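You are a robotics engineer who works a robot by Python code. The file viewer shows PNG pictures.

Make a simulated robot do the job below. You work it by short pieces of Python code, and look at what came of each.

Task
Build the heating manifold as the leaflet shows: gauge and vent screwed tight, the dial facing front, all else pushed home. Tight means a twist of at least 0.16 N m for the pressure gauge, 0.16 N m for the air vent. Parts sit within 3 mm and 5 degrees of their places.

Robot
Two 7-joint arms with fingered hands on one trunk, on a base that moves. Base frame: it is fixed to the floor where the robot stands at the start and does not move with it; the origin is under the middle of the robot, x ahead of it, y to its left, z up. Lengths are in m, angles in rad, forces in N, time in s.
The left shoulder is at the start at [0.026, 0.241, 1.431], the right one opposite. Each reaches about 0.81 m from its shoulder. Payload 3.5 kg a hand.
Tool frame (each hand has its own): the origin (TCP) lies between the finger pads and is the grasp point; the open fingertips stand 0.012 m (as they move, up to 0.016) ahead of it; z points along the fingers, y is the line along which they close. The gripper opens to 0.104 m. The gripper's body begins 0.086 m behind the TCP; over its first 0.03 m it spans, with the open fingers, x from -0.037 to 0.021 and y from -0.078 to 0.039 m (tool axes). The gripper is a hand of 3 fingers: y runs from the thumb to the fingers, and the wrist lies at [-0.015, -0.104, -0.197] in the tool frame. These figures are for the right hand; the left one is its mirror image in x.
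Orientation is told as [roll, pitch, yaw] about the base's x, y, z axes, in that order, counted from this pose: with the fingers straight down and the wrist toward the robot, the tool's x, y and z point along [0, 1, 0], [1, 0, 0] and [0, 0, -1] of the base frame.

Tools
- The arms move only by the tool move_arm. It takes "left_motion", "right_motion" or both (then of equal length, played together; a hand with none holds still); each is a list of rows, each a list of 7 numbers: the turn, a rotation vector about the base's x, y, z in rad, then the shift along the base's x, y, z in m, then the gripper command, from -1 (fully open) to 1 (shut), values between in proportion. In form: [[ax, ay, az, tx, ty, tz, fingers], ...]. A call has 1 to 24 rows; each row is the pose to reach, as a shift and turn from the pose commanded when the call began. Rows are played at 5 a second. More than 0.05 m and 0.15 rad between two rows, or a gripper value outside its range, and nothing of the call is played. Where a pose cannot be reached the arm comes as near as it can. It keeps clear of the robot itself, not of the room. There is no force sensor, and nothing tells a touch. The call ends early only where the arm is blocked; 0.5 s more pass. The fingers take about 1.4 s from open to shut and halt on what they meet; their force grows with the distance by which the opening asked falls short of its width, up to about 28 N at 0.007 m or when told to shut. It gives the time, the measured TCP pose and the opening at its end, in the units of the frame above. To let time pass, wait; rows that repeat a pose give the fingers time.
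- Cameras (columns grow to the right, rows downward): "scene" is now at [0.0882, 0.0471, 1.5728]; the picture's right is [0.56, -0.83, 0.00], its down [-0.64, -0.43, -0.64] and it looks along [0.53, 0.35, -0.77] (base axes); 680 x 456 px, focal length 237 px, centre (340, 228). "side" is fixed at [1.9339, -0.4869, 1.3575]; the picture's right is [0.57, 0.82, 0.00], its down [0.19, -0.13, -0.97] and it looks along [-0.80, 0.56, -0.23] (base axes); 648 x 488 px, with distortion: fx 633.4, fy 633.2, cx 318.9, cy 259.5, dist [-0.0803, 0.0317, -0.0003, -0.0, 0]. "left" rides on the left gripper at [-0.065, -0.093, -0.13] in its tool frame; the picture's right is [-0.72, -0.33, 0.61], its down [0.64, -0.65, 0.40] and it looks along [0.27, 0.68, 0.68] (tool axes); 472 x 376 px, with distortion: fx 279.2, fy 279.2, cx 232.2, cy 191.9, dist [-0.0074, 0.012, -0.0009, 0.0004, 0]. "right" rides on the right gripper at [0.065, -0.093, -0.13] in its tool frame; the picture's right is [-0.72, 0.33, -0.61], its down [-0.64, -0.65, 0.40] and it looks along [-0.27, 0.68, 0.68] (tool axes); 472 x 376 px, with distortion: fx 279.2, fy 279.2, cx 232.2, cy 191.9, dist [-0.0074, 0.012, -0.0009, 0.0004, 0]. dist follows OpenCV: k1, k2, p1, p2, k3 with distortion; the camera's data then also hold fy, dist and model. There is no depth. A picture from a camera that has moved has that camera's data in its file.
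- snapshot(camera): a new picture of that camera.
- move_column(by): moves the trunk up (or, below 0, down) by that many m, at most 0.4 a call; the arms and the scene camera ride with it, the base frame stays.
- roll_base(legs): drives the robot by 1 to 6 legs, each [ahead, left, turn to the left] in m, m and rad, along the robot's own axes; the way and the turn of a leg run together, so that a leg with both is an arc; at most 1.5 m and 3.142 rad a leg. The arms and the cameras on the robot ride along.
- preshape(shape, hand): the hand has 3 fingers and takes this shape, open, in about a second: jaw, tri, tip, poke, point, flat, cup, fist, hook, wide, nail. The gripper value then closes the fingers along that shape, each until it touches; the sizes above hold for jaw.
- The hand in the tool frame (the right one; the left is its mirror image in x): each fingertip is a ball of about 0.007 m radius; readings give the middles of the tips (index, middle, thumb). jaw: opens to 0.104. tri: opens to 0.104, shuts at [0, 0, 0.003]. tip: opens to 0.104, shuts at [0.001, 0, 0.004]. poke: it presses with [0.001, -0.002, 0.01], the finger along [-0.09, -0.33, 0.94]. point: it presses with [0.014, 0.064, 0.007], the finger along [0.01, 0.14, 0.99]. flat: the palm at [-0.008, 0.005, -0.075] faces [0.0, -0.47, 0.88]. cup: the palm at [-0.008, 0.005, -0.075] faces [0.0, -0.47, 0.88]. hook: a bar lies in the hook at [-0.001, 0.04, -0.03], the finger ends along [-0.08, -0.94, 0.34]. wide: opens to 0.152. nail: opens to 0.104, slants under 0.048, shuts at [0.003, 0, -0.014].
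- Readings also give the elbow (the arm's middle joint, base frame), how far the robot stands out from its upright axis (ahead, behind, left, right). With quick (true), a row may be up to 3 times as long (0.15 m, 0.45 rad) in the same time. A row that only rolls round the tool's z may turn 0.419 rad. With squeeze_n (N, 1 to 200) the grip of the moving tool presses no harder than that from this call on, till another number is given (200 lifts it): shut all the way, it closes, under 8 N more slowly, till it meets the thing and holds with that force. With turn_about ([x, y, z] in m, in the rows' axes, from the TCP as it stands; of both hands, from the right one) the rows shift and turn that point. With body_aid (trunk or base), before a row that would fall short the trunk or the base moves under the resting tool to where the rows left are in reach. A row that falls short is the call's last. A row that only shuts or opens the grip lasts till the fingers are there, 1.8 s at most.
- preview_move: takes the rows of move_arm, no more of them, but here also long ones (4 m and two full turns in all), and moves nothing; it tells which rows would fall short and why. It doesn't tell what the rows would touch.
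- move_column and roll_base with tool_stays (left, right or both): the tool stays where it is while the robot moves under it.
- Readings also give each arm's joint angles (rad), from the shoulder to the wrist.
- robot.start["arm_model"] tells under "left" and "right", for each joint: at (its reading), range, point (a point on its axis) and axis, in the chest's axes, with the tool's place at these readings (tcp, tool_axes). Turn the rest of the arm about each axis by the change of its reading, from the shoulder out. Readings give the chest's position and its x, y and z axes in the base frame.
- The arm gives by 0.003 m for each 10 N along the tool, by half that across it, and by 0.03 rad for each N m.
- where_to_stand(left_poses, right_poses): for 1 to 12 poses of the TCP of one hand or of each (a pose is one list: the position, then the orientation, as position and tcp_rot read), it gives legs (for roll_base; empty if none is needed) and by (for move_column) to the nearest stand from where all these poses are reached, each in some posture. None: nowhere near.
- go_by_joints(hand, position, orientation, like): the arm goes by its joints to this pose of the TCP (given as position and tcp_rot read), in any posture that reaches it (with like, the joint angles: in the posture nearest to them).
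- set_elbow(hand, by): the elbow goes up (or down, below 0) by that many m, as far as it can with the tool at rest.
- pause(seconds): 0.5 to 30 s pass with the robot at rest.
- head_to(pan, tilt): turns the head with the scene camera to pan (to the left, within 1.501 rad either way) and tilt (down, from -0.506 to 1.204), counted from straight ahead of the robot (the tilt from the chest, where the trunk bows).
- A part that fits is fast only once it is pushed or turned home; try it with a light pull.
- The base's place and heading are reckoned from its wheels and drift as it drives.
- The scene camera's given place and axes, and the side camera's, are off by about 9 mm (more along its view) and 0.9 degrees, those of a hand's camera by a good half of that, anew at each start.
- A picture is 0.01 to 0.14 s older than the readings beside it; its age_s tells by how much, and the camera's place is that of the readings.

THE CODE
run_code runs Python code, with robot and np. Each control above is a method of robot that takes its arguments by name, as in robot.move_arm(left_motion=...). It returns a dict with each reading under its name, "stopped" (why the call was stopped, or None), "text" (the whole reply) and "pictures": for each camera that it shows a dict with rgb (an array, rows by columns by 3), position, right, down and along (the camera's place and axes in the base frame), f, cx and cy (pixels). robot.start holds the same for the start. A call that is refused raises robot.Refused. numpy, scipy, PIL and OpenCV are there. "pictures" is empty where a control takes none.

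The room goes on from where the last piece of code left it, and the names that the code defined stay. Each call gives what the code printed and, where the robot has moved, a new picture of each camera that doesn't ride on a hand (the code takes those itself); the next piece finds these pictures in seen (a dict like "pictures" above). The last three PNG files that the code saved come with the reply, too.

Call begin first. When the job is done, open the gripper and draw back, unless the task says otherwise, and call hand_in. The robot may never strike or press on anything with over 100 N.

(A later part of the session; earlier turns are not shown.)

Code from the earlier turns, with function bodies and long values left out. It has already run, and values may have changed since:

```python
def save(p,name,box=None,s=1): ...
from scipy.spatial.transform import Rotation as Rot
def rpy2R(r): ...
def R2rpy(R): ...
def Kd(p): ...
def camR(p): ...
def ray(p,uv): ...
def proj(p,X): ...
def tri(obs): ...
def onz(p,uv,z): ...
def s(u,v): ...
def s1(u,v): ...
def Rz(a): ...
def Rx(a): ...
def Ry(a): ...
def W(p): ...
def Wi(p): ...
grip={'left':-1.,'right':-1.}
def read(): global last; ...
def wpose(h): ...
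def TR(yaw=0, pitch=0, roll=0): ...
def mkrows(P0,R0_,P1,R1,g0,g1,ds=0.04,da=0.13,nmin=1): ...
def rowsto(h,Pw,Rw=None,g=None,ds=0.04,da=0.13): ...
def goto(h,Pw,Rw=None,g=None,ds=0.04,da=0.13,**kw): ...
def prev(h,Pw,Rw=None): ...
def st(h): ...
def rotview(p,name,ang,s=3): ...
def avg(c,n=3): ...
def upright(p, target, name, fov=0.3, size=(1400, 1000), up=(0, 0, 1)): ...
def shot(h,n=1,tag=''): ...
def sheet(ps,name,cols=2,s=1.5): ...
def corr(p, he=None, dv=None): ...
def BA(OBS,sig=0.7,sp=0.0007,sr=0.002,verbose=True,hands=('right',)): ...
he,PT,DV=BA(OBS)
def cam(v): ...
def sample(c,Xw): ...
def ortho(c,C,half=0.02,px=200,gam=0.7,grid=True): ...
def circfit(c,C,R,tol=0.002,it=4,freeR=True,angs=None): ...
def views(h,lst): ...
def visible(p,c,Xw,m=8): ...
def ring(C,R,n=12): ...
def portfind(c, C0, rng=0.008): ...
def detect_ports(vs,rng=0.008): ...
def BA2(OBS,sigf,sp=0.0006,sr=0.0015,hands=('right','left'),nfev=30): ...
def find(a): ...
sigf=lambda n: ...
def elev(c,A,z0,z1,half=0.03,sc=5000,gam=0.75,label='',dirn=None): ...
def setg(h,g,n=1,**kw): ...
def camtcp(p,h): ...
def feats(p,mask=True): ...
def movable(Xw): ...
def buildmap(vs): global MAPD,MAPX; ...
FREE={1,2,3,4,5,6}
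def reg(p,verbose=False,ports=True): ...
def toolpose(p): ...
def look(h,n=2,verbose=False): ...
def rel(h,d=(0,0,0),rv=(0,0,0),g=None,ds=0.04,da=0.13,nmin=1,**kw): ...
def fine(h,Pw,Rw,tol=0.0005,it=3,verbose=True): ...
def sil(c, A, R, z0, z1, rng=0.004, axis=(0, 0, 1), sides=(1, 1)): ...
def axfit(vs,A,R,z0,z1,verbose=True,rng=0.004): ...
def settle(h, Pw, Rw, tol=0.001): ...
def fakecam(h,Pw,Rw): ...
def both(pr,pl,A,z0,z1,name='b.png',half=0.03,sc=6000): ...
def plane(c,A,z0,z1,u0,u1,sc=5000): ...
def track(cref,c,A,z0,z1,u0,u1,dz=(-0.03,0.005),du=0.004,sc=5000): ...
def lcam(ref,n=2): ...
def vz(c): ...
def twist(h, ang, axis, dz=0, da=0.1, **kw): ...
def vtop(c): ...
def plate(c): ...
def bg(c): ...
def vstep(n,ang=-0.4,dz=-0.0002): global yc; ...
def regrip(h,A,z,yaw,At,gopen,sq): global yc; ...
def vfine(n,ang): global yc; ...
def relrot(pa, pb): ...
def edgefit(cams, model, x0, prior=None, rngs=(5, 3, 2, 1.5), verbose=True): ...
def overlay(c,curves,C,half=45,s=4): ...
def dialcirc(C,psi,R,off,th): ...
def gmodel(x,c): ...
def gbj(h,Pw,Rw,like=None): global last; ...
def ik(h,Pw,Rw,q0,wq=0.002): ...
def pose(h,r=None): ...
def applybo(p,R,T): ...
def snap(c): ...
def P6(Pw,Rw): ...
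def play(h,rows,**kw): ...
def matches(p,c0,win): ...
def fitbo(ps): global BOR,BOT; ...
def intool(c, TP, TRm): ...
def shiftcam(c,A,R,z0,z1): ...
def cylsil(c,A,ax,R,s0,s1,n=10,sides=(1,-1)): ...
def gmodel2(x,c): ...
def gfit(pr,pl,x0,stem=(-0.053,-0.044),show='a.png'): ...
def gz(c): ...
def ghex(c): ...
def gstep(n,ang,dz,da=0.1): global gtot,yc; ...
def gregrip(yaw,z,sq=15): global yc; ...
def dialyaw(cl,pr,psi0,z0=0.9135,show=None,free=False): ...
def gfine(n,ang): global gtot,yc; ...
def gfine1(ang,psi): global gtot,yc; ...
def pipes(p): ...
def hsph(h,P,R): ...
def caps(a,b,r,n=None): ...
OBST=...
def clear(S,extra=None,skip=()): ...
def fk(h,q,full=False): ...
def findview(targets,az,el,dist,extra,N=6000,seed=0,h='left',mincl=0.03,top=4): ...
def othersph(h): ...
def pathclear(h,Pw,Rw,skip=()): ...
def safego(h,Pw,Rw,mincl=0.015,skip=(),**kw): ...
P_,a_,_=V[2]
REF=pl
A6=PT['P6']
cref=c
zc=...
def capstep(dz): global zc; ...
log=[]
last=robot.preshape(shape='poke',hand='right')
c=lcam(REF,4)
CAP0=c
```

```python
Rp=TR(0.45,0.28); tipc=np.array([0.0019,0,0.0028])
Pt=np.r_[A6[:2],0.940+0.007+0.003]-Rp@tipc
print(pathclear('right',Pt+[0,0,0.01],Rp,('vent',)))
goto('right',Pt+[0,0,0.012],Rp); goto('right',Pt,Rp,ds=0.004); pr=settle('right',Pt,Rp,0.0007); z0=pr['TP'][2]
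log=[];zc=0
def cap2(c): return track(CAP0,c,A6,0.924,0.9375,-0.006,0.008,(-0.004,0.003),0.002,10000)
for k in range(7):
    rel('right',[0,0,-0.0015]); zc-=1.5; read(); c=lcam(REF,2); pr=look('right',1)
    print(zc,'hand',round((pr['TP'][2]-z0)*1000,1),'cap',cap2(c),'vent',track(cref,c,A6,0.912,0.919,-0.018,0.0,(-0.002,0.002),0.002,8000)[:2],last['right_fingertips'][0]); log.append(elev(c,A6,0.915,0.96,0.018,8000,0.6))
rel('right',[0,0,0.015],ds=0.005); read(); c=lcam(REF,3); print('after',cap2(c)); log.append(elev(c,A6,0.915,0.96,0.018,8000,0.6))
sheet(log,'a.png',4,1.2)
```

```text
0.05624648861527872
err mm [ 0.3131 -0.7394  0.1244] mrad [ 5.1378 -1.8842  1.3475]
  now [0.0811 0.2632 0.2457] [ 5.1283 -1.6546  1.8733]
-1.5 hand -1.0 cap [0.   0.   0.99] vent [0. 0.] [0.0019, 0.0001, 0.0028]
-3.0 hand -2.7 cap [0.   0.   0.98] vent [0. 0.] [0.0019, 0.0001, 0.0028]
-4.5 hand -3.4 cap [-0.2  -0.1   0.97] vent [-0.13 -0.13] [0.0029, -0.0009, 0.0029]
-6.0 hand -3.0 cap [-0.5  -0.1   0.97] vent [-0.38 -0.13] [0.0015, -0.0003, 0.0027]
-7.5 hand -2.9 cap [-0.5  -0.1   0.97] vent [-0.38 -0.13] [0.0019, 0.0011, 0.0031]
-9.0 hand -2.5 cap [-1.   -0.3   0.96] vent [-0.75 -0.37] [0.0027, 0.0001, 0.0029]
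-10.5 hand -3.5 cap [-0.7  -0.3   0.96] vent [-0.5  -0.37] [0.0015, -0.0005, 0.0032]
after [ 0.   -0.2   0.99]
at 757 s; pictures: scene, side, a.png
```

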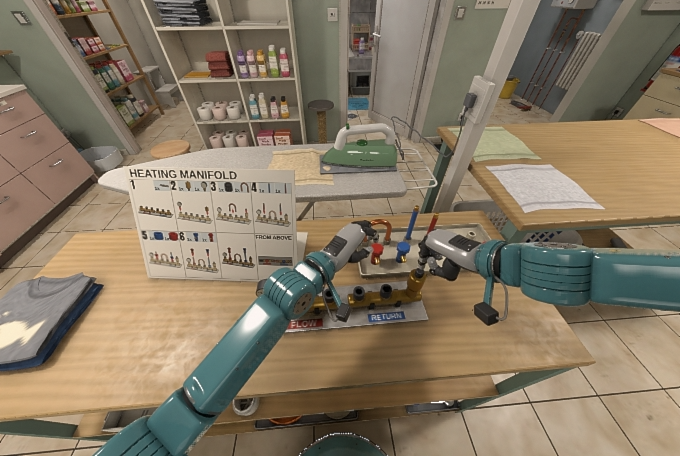

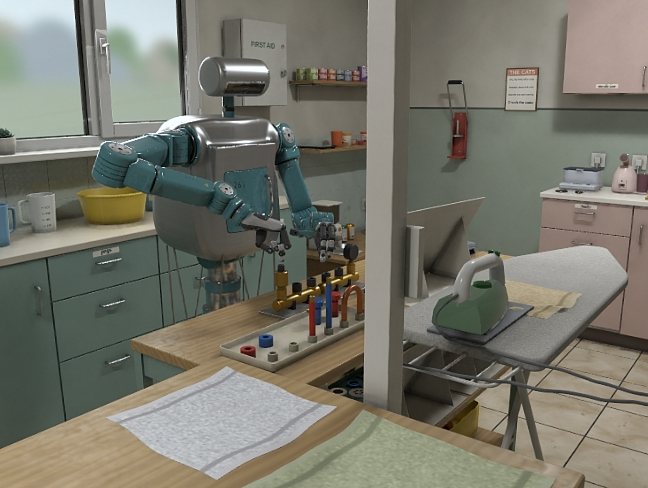

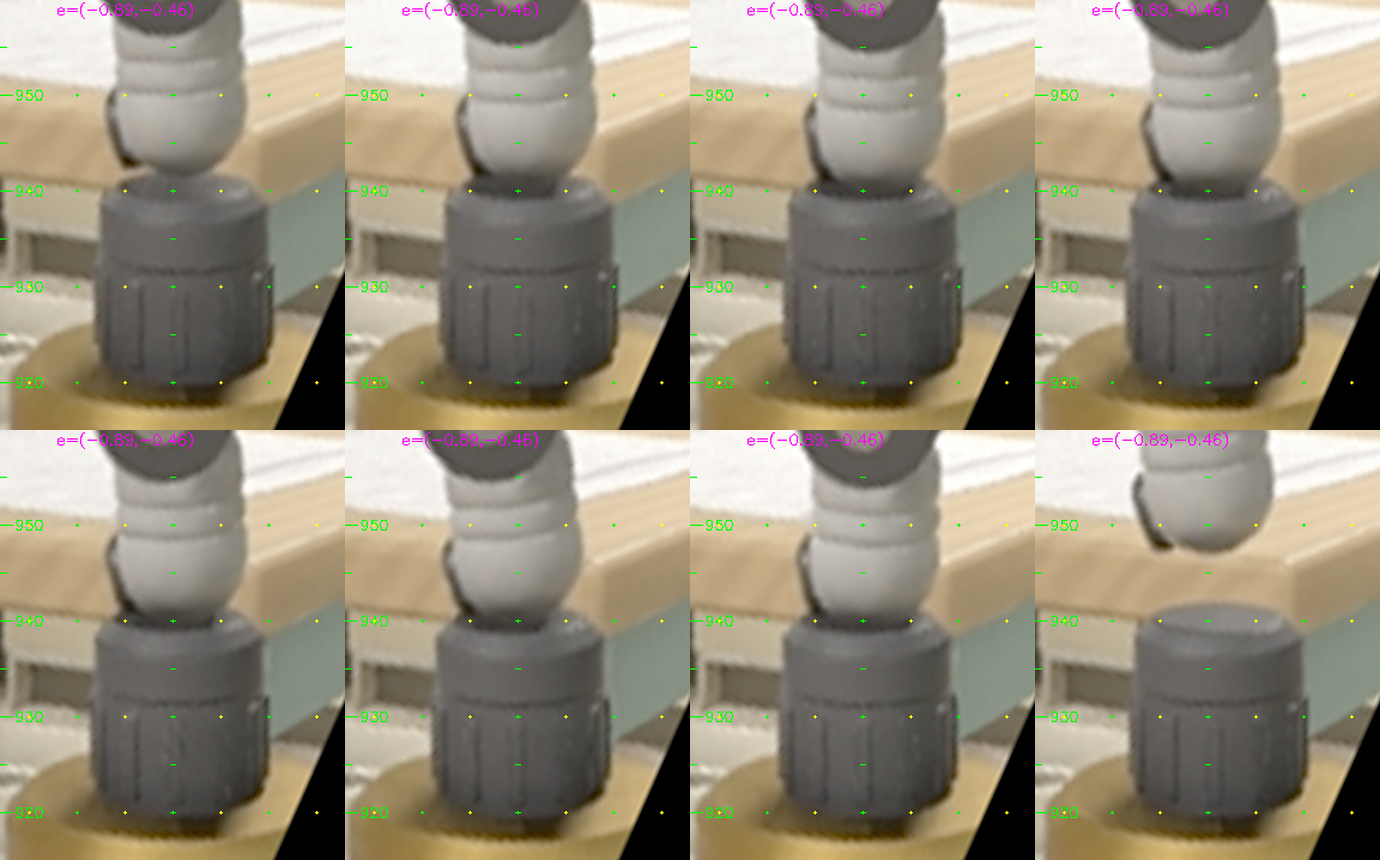

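```python
OBST['vent']=caps([0.623,0.166,0.88],[0.623,0.166,0.925],0.02)
rel('right',[0,0,0.05],ds=0.02); safego('right',[0.66,0.08,1.03],TR(0.2))
last=robot.preshape(shape='tri',hand='right'); grip['right']=-1; setg('right',0.0)
safego('left',P_+[0,0.03,0.05],TR(*a_)) and safego('left',[0.66,0.42,1.06],TR(-0.8,0.5)) and safego('left',[0.60,0.60,1.08],TR(-0.8,0.3)); st('left')
us=[]
for Pw,y in (([0.76,0.16,1.0],0.0),([0.79,0.21,0.98],0.7),([0.80,0.225,0.96],-0.03)):
    if safego('right',Pw,TR(y)): read(); us.append(look('right',3))
def tubesil(c,Pts,R):
    o=Wi(c['position']); T=np.gradient(Pts,axis=0); T/=np.linalg.norm(T,axis=1,keepdims=True)
    d=Pts-o; d-=T*(d*T).sum(1,keepdims=True); D=np.linalg.norm(d,axis=1,keepdims=True); d/=D; e=np.cross(d,T); sn=R/D;cs_=np.sqrt(1-sn*sn)
    return [(Pts+R*(k*e*cs_-d*sn),0) for k in (1,-1)]
def upath(hs,l0,l1=None):
    th=np.linspace(0,np.pi,31); l1=l0 if l1 is None else l1
    return np.r_[np.c_[np.zeros(8),np.full(8,hs),np.linspace(-l0,0,9)[:-1]],np.c_[0*th,hs*np.cos(th),hs*np.sin(th)],np.c_[np.zeros(8),np.full(8,-hs),np.linspace(0,-l1,9)[1:]]]
def umodel(x,c): return tubesil(c,x[:3]+upath(x[6],c.get('leg',0.022))@Rot.from_rotvec(x[3:6]).as_matrix().T,x[7])
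sheet(us,'a.png',3,1)
sheet([elev(cam(v),[0.824,0.225],0.795,0.905,0.06,4000,dirn=(1,0)) for v in (1,6,us[0])],'b.png',3,1)
```

```text
left [0.5993 0.6052 1.0817] rpy [-0.004  -0.298  -0.8019] w 0.0102 q [0.379, 1.049, -0.012, 2.334, 1.391, -1.175, -0.01] elb [0.3146 0.8773 1.0975] chest [0.2224 0.3764 1.238 ]
at 772 s; pictures: scene, side, a.png, b.png
```

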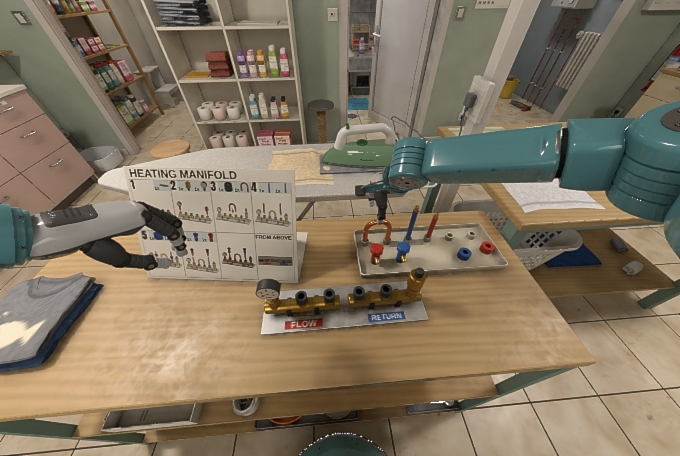

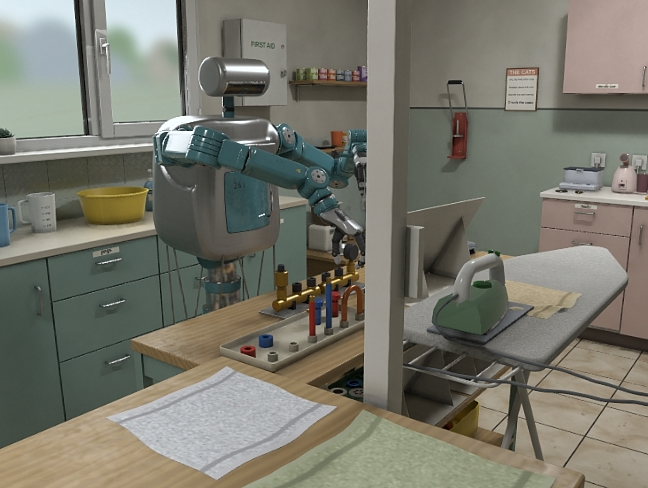

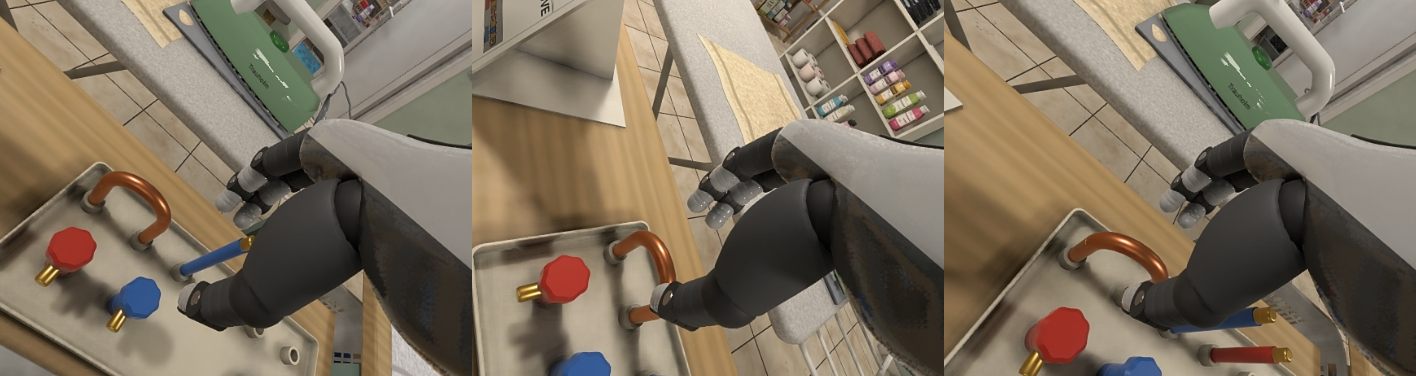

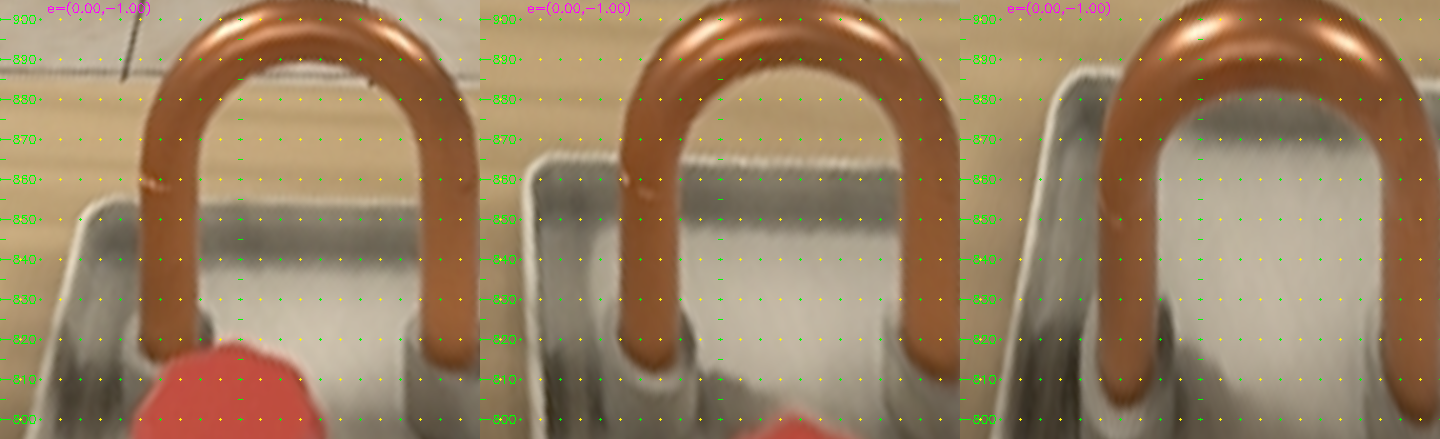

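```python
cs=[dict(cam(v),leg=0.035) for v in (0,1,6,7,10,11,us[0])]
xu=edgefit(cs,umodel,np.array([0.8235,0.2075,0.862,0,0,-0.03,0.035,0.007]),rngs=(3,2,1.5,1.5))
sheet([overlay(c,umodel(xu,c),xu[:3],60,3) for c in cs],'a.png',4,1)
```

```text
fit [ 0.823   0.2078  0.8637 -0.002   0.0077 -0.0241  0.0349  0.0071] inl 0.85 sd [0.0001 0.0001 0.0001 0.0034 0.0032 0.002  0.     0.    ]
at 772 s; pictures: a.png
```

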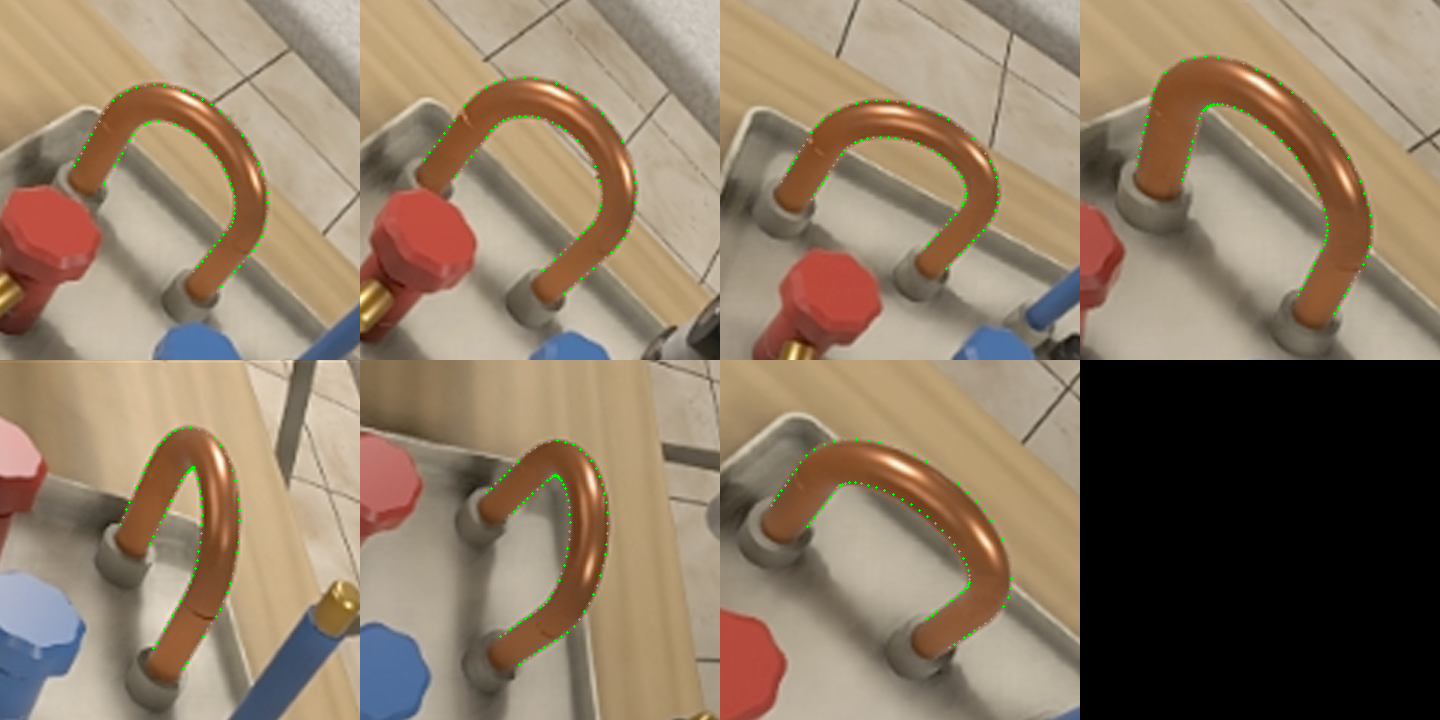

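```python
yaw=-0.024; Pg=np.array([0.8238,0.2078,0.9005])
setg('right',0.3)
goto('right',Pg+[0,0,0.03],TR(yaw),ds=0.02); settle('right',Pg+[0,0,0.03],TR(yaw))
rel('right',[0,0,-0.03],ds=0.01); p0=settle('right',Pg,TR(yaw),0.0006)
def ufit(cs,x0,rngs=(3,2,1.5,1.5),prior=None): 
    return edgefit(cs,umodel,x0,prior=prior or [0.005]*3+[0.2]*3+[1e-5,1e-5],rngs=rngs)
x_=ufit([dict(cam(p0),leg=0.035)],xu,prior=[0.002,0.002,0.0005,0.003,0.003,0.003,1e-5,1e-5]); print('U rel hand',x_[:3]-p0['TP'])
setg('right',1,squeeze_n=15); read(); p1=look('right'); print(last['right_grip_width'],last['right_fingertips'],p1['TP'],R2rpy(p1['TR']))
rel('right',[0,0,0.03],ds=0.006); read(); p2=look('right'); print(last['right_grip_width'],last['right_fingertips'])
sheet([p0,p1,p2],'a.png',2,1.5)
```

```text
err mm [-0.1936  0.4428  1.6226] mrad [6.4803 0.5811 1.4196]
  now [-0.3086 -0.5346 -0.1285] [5.081  0.9182 0.726 ]
err mm [ 1.0524 -0.5903 -0.7684] mrad [-1.9669  0.3142  0.8598]
  now [ 0.0987 -1.2995  0.2951] [-0.3933  0.6399  1.3452]
fit [ 0.8212  0.2092  0.8634 -0.0008  0.0521 -0.0036  0.0349  0.0071] inl 0.92 sd [0.0003 0.0002 0.0005 0.0035 0.0104 0.0061 0.     0.    ]
U rel hand [-0.0025  0.0001 -0.0368]
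0.0098 [[0.008, 0.0115, 0.0037], [-0.0081, 0.0113, 0.0043], [-0.0004, -0.0127, 0.0033]] [0.8238 0.2086 0.8999] [ 0.0005 -0.0008 -0.0255]
0.0098 [[0.008, 0.0115, 0.0037], [-0.01, 0.0114, 0.0041], [-0.0004, -0.0127, 0.0033]]
at 782 s; pictures: scene, side, a.png
```

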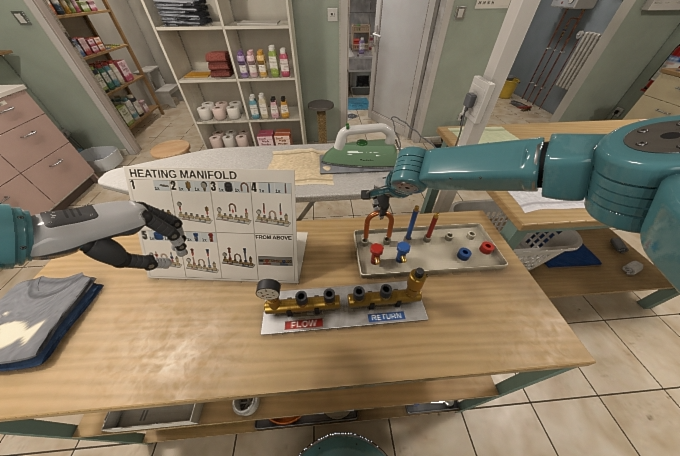

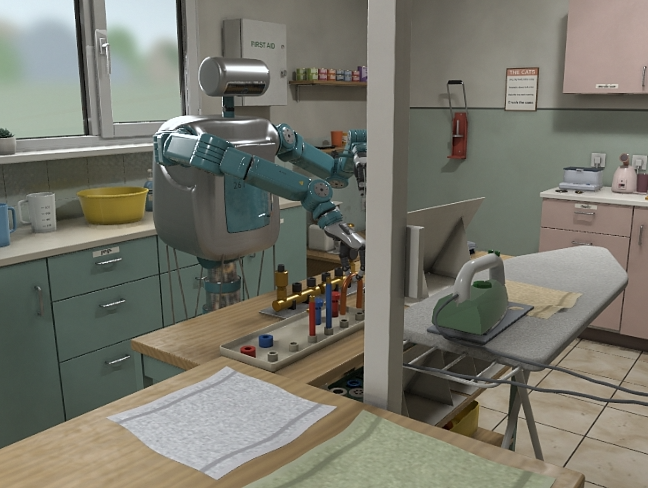

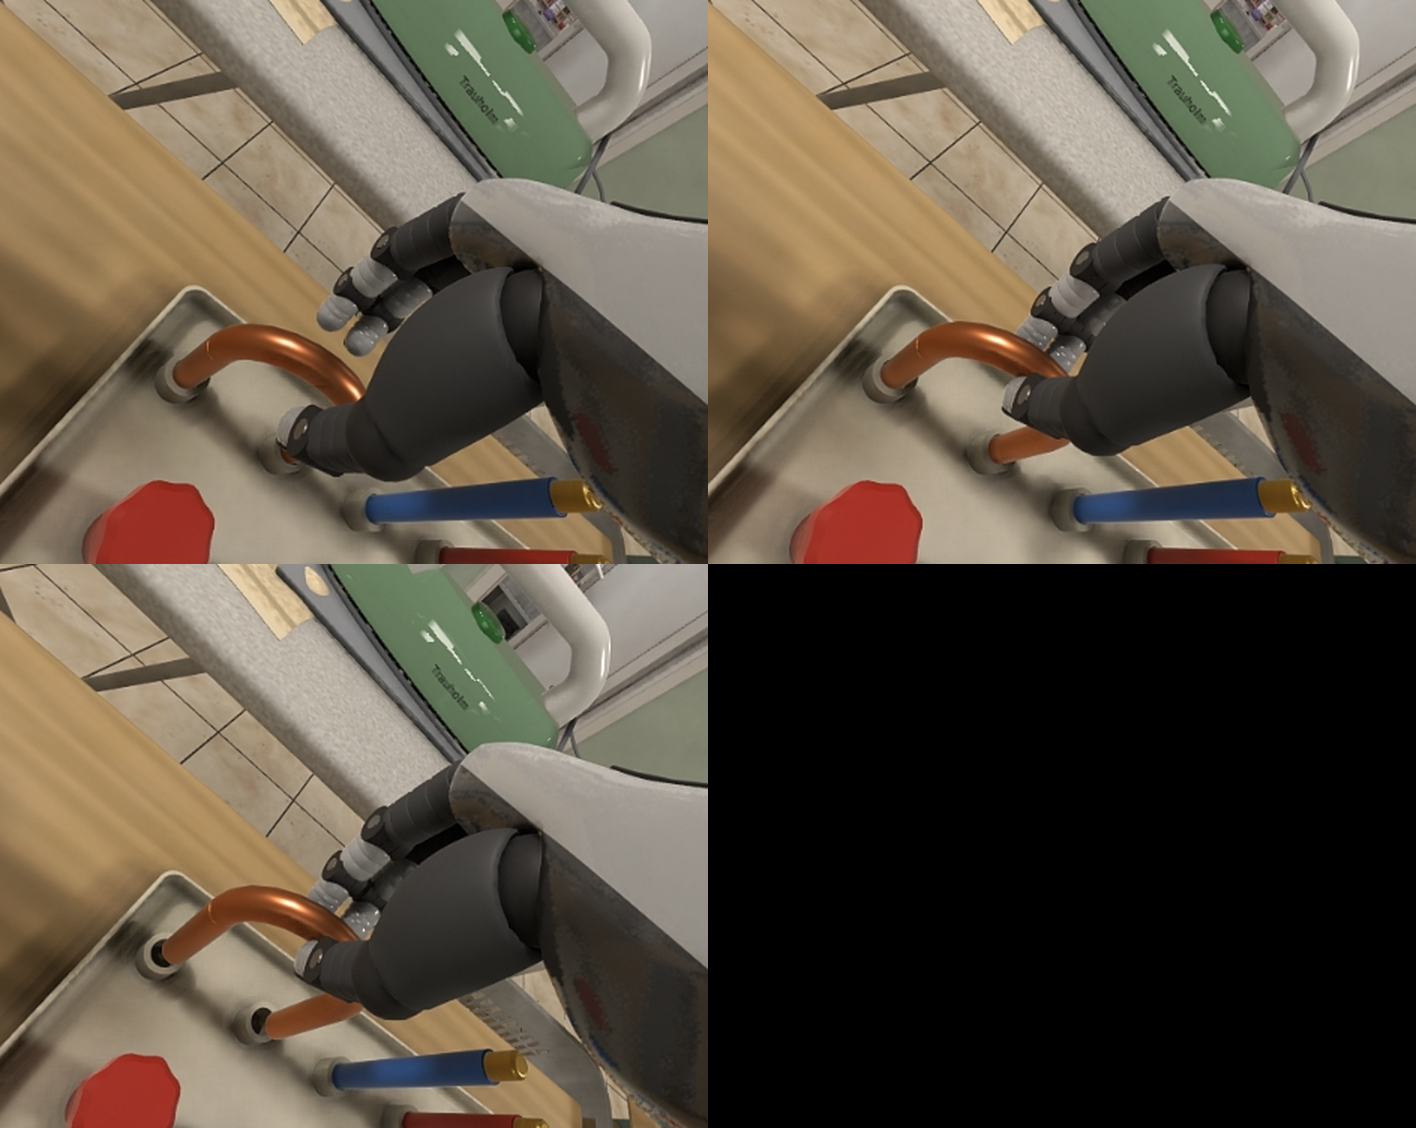

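```python
del OBST['U']
rel('right',[0,0,0.08],ds=0.025)
UM=(PT['P3']+PT['P4'])/2
goto('right',[UM[0],UM[1],1.01],TR(-0.018),ds=0.025); st('right')
def usph(z): return np.r_[caps([UM[0],UM[1]+0.035,z-0.097],[UM[0],UM[1]+0.035,z-0.02],0.012),caps([UM[0],UM[1]-0.035,z-0.097],[UM[0],UM[1]-0.035,z-0.02],0.012)]
ex=np.concatenate([hsph('right',[UM[0],UM[1],z],TR(0)) for z in (0.94,0.975,1.01)]+[usph(0.97)])
V=findview([[UM[0],UM[1]+0.035,0.86],[UM[0],UM[1]-0.035,0.86],[UM[0],UM[1],0.98]],(1.9,2.6),(0.0,0.4),(0.18,0.36),ex,15000,mincl=0.04,top=6)
```

```text
right [0.625  0.3291 1.0105] rpy [-0.004   0.003  -0.0159] w 0.0101 q [1.948, 0.363, -1.939, 2.124, 1.007, -1.368, 1.894] elb [0.5227 0.0537 1.3043] chest [0.2221 0.3762 1.2366]
P [0.6058 0.463  1.0089] ang [-1.72  0.89  0.43] cl 0.044 az,el,d [1.96 0.3  0.31] q [ 0.22  0.35 -0.06  1.91  1.81 -1.21 -1.39]
P [0.5895 0.4547 0.9842] ang [-0.98  0.81 -0.21] cl 0.044 az,el,d [2.15 0.37 0.31] q [ 0.09  0.49 -0.18  2.09  1.59 -0.86 -0.83]
P [0.6052 0.4596 1.0134] ang [-1.59  0.86  0.24] cl 0.042 az,el,d [1.96 0.37 0.32] q [ 0.28  0.4  -0.11  1.92  1.78 -1.21 -1.22]
P [0.592  0.4815 0.9919] ang [-1.69  0.85  0.49] cl 0.041 az,el,d [2.02 0.24 0.33] q [ 0.1   0.37 -0.    1.99  1.79 -1.17 -1.47]
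P [0.6218 0.5508 0.9835] ang [-1.11  0.49  0.63] cl 0.043 az,el,d [2.14 0.3  0.33] q [-0.07  0.71 -0.19  2.41  0.58 -0.67 -0.46]
P [0.5748 0.5004 0.9974] ang [-1.14  0.82  0.25] cl 0.053 az,el,d [2.22 0.31 0.34] q [-0.17  0.6  -0.06  2.32  1.48 -0.62 -1.  ]
16 candidates
at 787 s; pictures: scene, side
```

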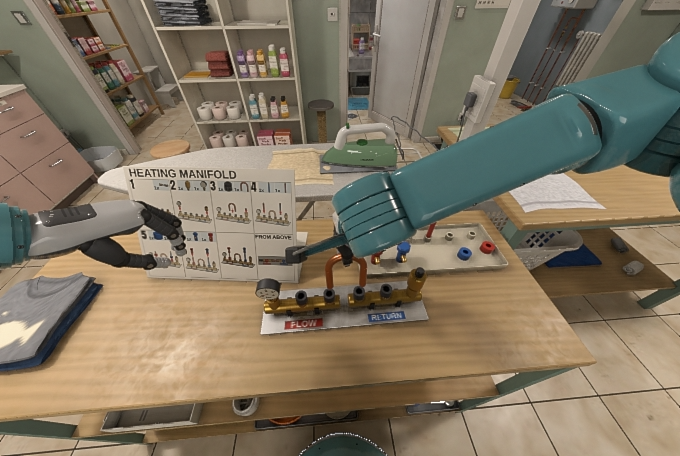

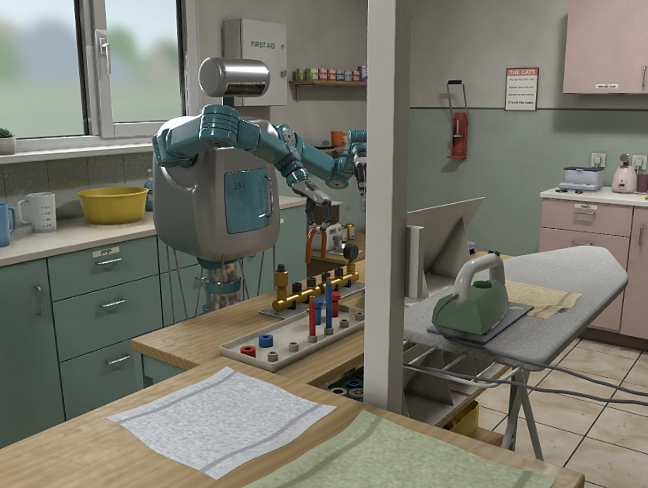

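```python
PV=np.array([0.575,0.505,0.995]);aV=(-1.2,0.68,0.15)
c=fakecam('left',PV,TR(*aV)); print(Wi(c['position']),proj(c,[W([UM[0],UM[1]+0.035,0.86]),W([UM[0],UM[1]-0.035,0.86]),W([UM[0],UM[1],1.0])]).ravel())
safego('left',PV,TR(*aV)); st('left')
goto('right',[UM[0],UM[1],0.985],TR(-0.018),ds=0.01); read(); pr=look('right',3,True); pl=look('left',4,True)
sheet([pl,pr],'a.png',2,1.5)
```

```text
[0.441  0.6151 1.0284] [351.3111 252.7708 355.6493 215.244  267.1118 159.9094]
left [0.5737 0.501  0.993 ] rpy [ 0.156  -0.687  -1.1959] w 0.0102 q [-0.005, 0.735, -0.133, 2.283, 1.494, -0.747, -0.833] elb [0.249  0.818  1.0069] chest [0.2223 0.3762 1.2366]
reg 319 right n 67 ports 2 dv [ 0.2724  0.4169 -0.6987 -0.9724 -0.1868 -0.6734] sd [0.1458 0.2913 0.2201 0.9868 0.4558 0.4728]
reg 320 left n 31 ports 1 dv [ 0.3543  2.3428  0.7046 -1.1534 -1.6326 -1.4181] sd [0.562  0.438  0.639  1.38   1.7881 1.2576]
at 790 s; pictures: scene, side, a.png
```

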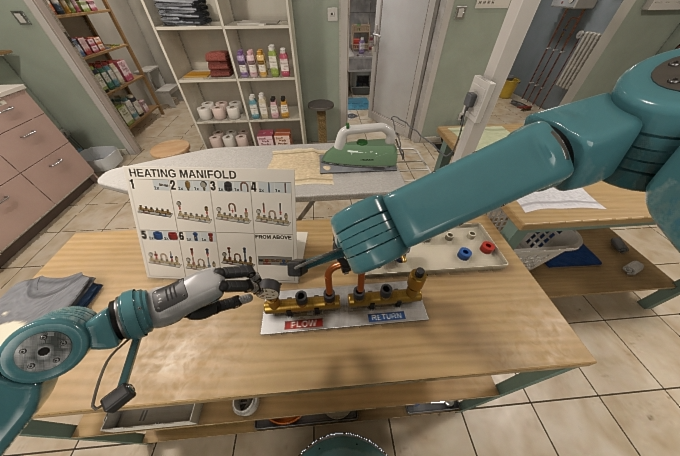

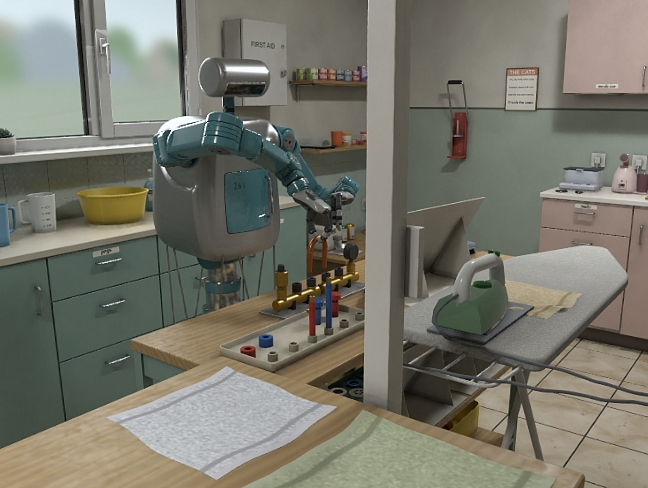

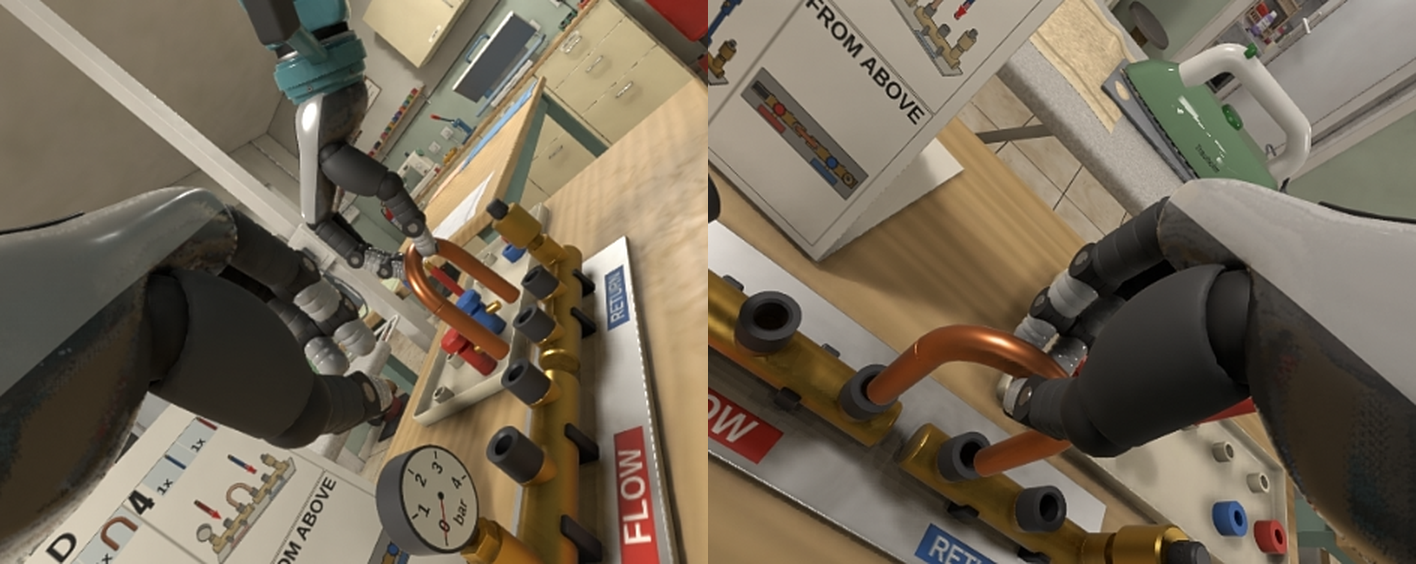

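```python
def circ3(C,R,th): return np.array(C)+R*np.c_[np.cos(th),np.sin(th),0*th]
def sockmodel(c,ids,top=True):
    out=[];o=Wi(c['position'])
    for i in ids:
        C=PT[f'P{i}']; a=np.arctan2(C[1]-o[1],C[0]-o[0])
        out+=cylsil(c,C,np.array([0,0,1.]),0.0134,-0.013,-0.002,8)
        if top: out.append((circ3(C,0.0134,a+np.linspace(-1.4,1.4,14)),0))
    return out
def refine(c,ids,top=True,verbose=True):
    # small correction of the camera so that the sockets fit (applied as a shift of the world)
    c=dict(c); 
    x=edgefit([c],lambda x,c:[(X+x[:3],p) for X,p in sockmodel(c,ids,top)],np.zeros(3),prior=[0.0007]*3,rngs=(2.5,1.5,1.2),verbose=False)
    if verbose: print('refine',x*1000)
    c['position']=c['position']-W(x); return c
def umeas(pr,cl,x0,leg=0.056,show='a.png',top=True):
    cr=refine(cam(pr),(2,3,4,5),top); cl=refine(cl,(2,3,4,5),top); cr['leg']=cl['leg']=leg
    x=edgefit([cl,cr],umodel,x0,prior=[0.005]*3+[0.2]*3+[1e-5,1e-5],rngs=(4,3,2,1.5,1.5)); Ru=Rot.from_rotvec(x[3:6]).as_matrix()
    t3=x[:3]+Ru@[0,0.035,-0.0607];t4=x[:3]+Ru@[0,-0.035,-0.0607]; print('tips',(t3-PT['P3'])*1000,(t4-PT['P4'])*1000,'rot',x[3:6]-[0,0,-0.018])
    if show: sheet([overlay(c,umodel(x,c)+sockmodel(c,(3,4)),x[:3]+[0,0,-0.025],85,4) for c in (cl,cr)],show,2,1)
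    return x
REF=pl
xU=umeas(pr,cam(pl),np.r_[pr['TP']+[0,0,-0.0365],0,0,-0.018,0.035,0.0071]); print(pr['TP'],R2rpy(pr['TR']))
```

```text
refine [-0.0318 -0.0473  0.2162]
refine [-0.0627 -0.0315  0.3732]
fit [ 0.6232  0.33    0.9489 -0.0003  0.072  -0.022   0.035   0.0072] inl 0.81 sd [0.0001 0.0001 0.0002 0.0052 0.0039 0.0027 0.     0.    ]
tips [-7.0248 -0.4953 16.3121] [-7.2763 -0.5841 16.1823] rot [-0.0003  0.072  -0.004 ]
[0.6266 0.3315 0.9837] [-0.0023 -0.0012 -0.0231]
at 790 s; pictures: a.png
```

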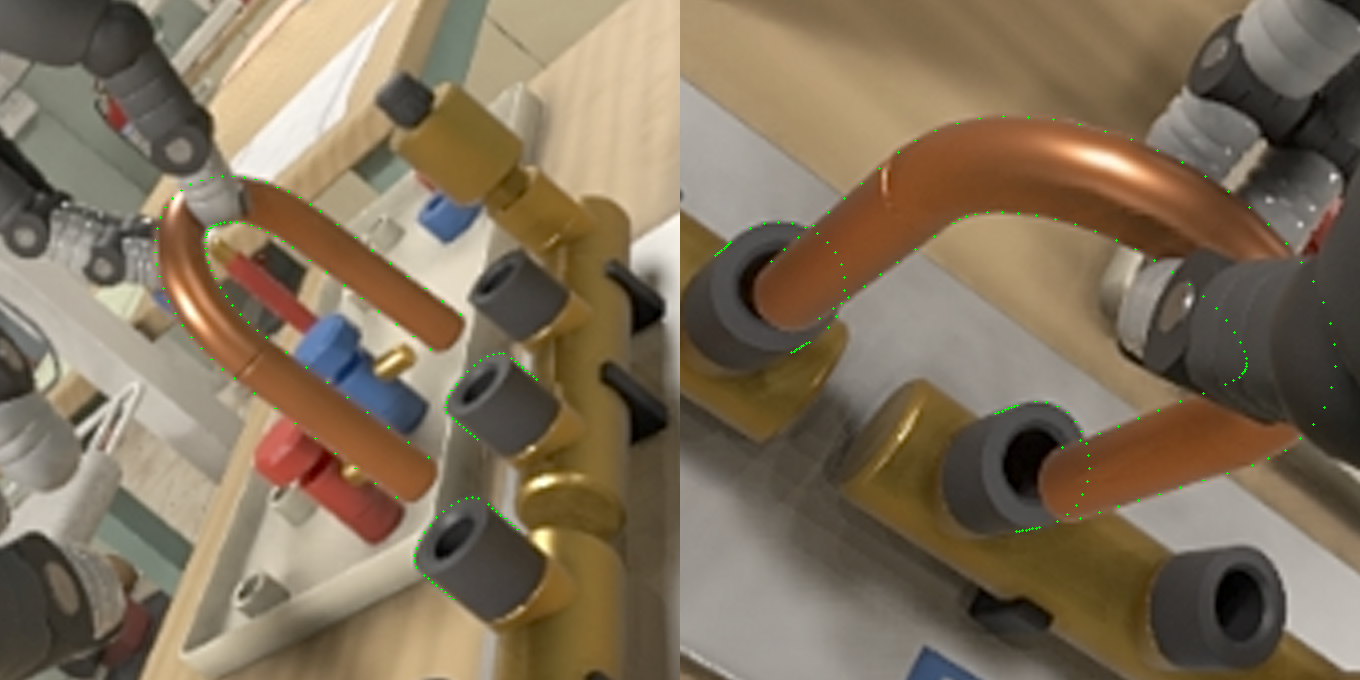

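```python
def correct(h,pr,Cp,Rp,Cd,Rd,**kw):
    Rc=Rd@Rp.T; d=np.array(Cd)+Rc@(pr['TP']-Cp)-pr['TP']; rv=Rot.from_matrix(Rc).as_rotvec(); print('correct',d*1000,rv*1000)
    return rel(h,d,rv,ds=0.005,da=0.025,**kw)
Ud=np.r_[UM[:2],0.872+0.0607+0.008]
correct('right',pr,xU[:3],Rot.from_rotvec(xU[3:6]).as_matrix(),Ud,Rz(-0.018))
read(); pr=look('right',3); xU=umeas(pr,lcam(REF,3),np.r_[Ud,0,0,-0.018,0.035,0.0071],show=None)
Ud[2]-=0.005
correct('right',pr,xU[:3],Rot.from_rotvec(xU[3:6]).as_matrix(),Ud,Rz(-0.018))
read(); pr=look('right',3); xU=umeas(pr,lcam(REF,3),np.r_[Ud,0,0,-0.018,0.035,0.0071],leg=0.054)
```

```text
correct [ 0.267   0.5925 -8.0522] [ -0.3739 -72.0218   4.0254]
refine [-0.1431  0.0186  0.0808]
refine [-0.0421  0.0888  0.2215]
fit [ 0.6255  0.3308  0.9414 -0.0079  0.0095 -0.0237  0.035   0.0072] inl 0.81 sd [0.0001 0.0001 0.0002 0.0047 0.0039 0.0028 0.     0.    ]
tips [-0.8581 -0.1852  8.4159] [-1.2292 -0.269   8.7747] rot [-0.0079  0.0095 -0.0057]
correct [ 0.125  -0.5142 -5.6827] [ 7.8492 -9.549   5.7354]
refine [-0.027  -0.0075 -0.0773]
refine [0.0779 0.0135 0.1969]
fit [ 0.6257  0.33    0.9358  0.0061  0.0045 -0.0196  0.035   0.0073] inl 0.8 sd [0.0002 0.0002 0.0003 0.0051 0.0044 0.0027 0.     0.    ]
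tips [-0.5015 -0.0575  3.3376] [-0.5836 -0.1485  2.7062] rot [ 0.0061  0.0045 -0.0016]
at 793 s; pictures: scene, side, a.png
```

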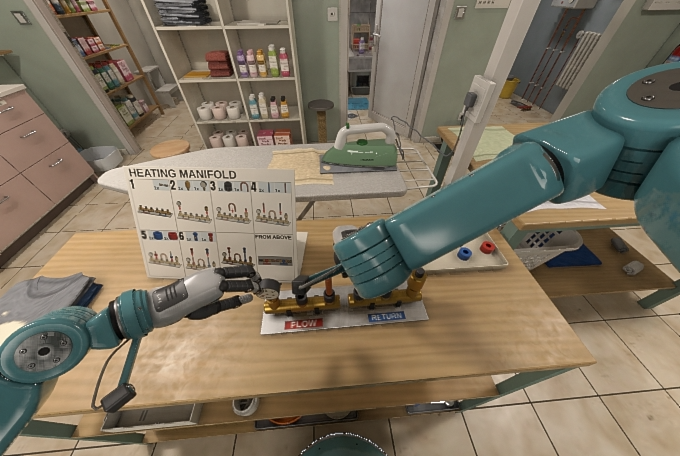

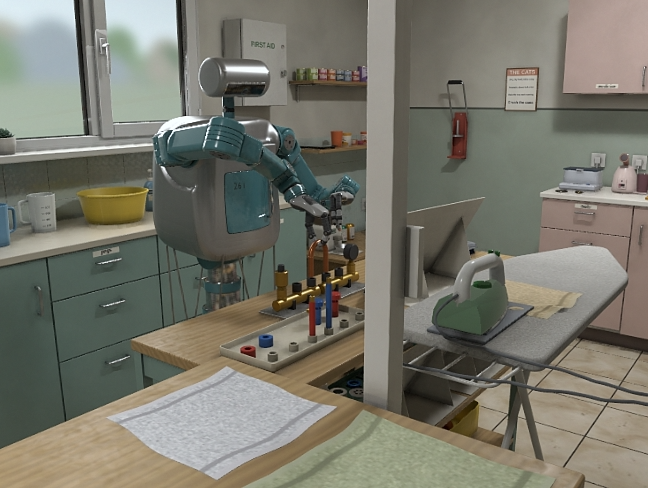

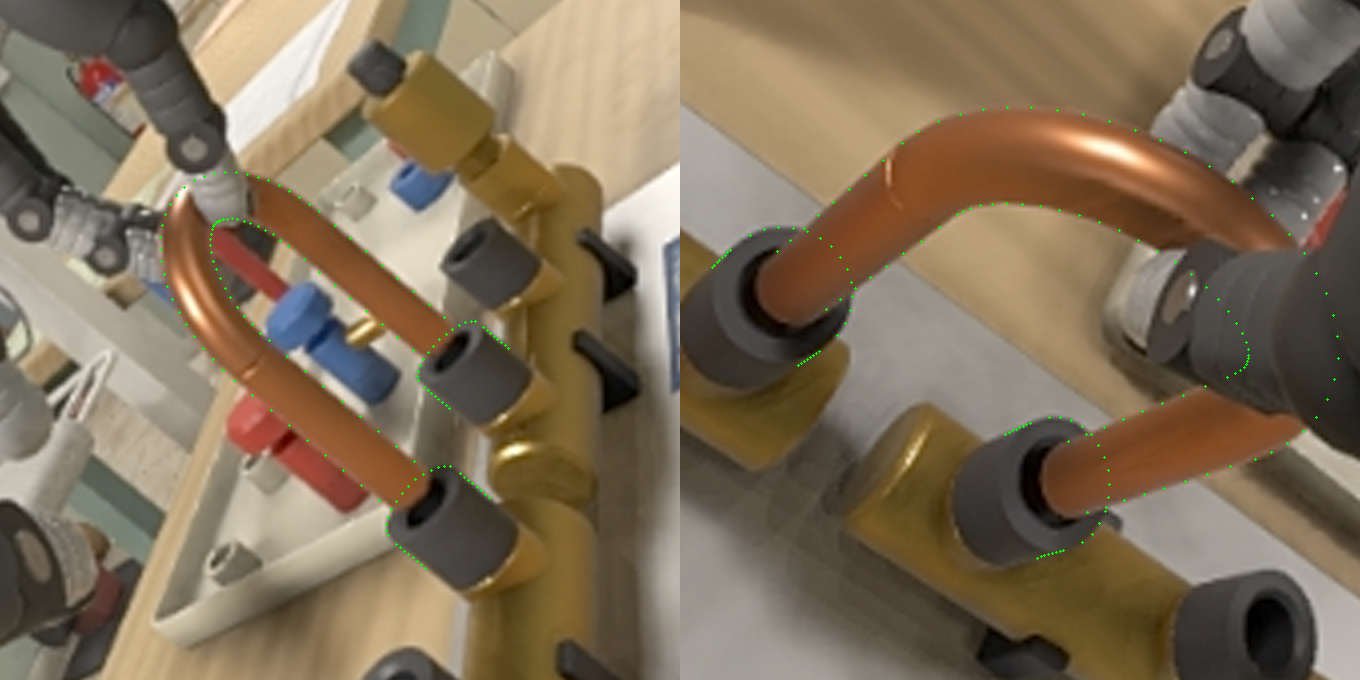

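```python
rel('right',[0.0004,0,0]); read(); cref=lcam(REF,3); pr=look('right',1); z0=pr['TP'][2]; FREE.discard(3);FREE.discard(4)
zc=0;log=[];xU0=xU.copy()
def ufast(c,x0):
    c=dict(c); c['leg']=max(0.005,min(0.05,x0[2]-0.885))
    return edgefit([c],umodel,x0,prior=[0.001,0.0002,0.003,0.003,0.03,0.002,1e-5,1e-5],rngs=(3,2,1.5),verbose=False)
xf=ufast(cref,xU); zU0=xf[2]
def ustep(dz):
    global zc,xf
    rel('right',[0,0,dz/1000]); zc+=dz; read(); c=lcam(REF,2); pr=look('right',1); x0=xf.copy(); x0[2]=zU0+(pr['TP'][2]-z0); x0[3:6]=xU0[3:6]; xf=ufast(c,x0)
    print(zc,'hand',round((pr['TP'][2]-z0)*1000,1),pr['TP'][:2],'U',round((xf[2]-zU0)*1000,1),'tilt',xf[4].round(3),'w',last['right_grip_width'])
    log.append(elev(c,UM,0.85,0.98,0.035,3600)); return (xf[2]-zU0)*1000-zc
for k in range(16):
    if ustep(-2)>3: break
sheet(log[-6:],'a.png',6,1)
```

```text
-2 hand -1.9 [0.6264 0.3314] U -1.4 tilt 0.005 w 0.0098
-4 hand -3.8 [0.6264 0.3313] U -2.8 tilt -0.002 w 0.0098
-6 hand -5.3 [0.6264 0.3313] U -5.3 tilt 0.001 w 0.0098
-8 hand -7.8 [0.6265 0.3313] U -6.4 tilt -0.003 w 0.0098
-10 hand -9.5 [0.6268 0.3312] U -8.5 tilt -0.002 w 0.0098
-12 hand -10.9 [0.6266 0.3313] U -8.2 tilt -0.005 w 0.0098
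at 801 s; pictures: scene, side, a.png
```

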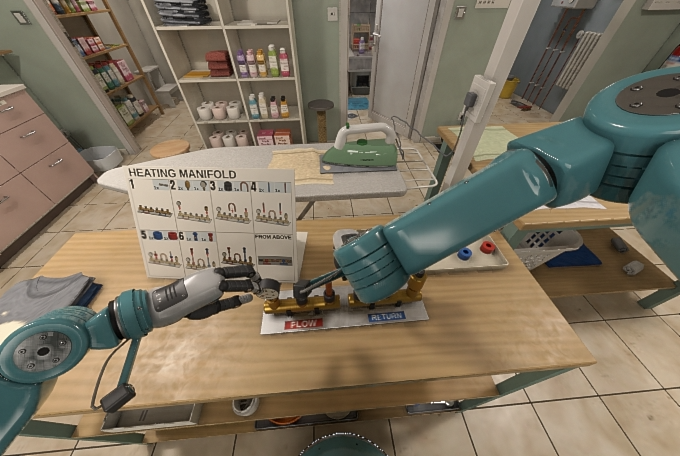

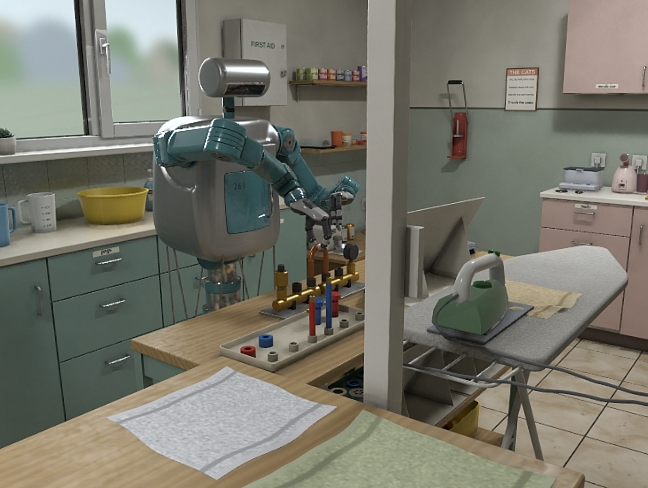

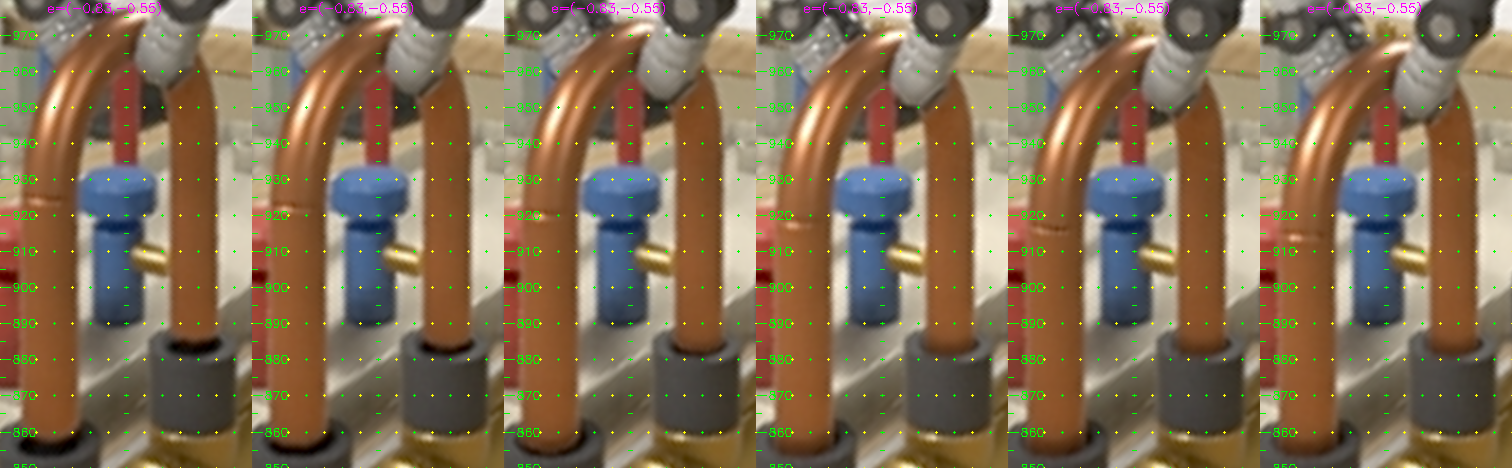

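```python
A3=PT['P3']
def seam(c): return track(cref,c,A3,0.928,0.953,-0.0045,0.0045,(-0.034,0.003),0.002)
def ustep(dz):
    global zc
    rel('right',[0,0,dz/1000]); zc+=dz; read(); c=lcam(REF,2); pr=look('right',1); t_=seam(c)
    print(zc,'hand',round((pr['TP'][2]-z0)*1000,1),pr['TP'][:2],'U',t_,'w',last['right_grip_width'],'P2',track(cref,c,PT['P2'],0.85,0.88,-0.018,0.018,(-0.003,0.003))[:2])
    log.append(elev(c,UM,0.85,0.98,0.035,3600)); return t_[1]-zc
log=[]
for k in range(12):
    if ustep(-2)>3.5: break
sheet(log[-6:],'a.png',6,1)
```

```text
-14 hand -13.1 [0.6267 0.3315] U [  0.2  -13.4    0.97] w 0.0098 P2 [0. 0.]
-16 hand -16.6 [0.6268 0.3314] U [  0.2  -16.4    0.98] w 0.0098 P2 [0. 0.]
-18 hand -17.7 [0.6267 0.3304] U [  0.6  -17.4    0.97] w 0.0098 P2 [0. 0.]
-20 hand -19.2 [0.6275 0.3302] U [  0.2  -18.     0.94] w 0.0098 P2 [0. 0.]
-22 hand -21.1 [0.6266 0.3314] U [  0.2  -21.4    0.94] w 0.0098 P2 [0. 0.]
-24 hand -23.5 [0.6267 0.3315] U [  0.   -23.8    0.97] w 0.0098 P2 [0. 0.]
-26 hand -25.3 [0.6267 0.3304] U [  0.6  -24.6    0.93] w 0.0098 P2 [0. 0.]
-28 hand -27.3 [0.6277 0.3306] U [  0.   -26.     0.92] w 0.01 P2 [0. 0.]
-30 hand -27.6 [0.628  0.3313] U [  0.8 -20.8   0.9] w 0.01 P2 [-0.2  0. ]
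at 810 s; pictures: scene, side, a.png
```

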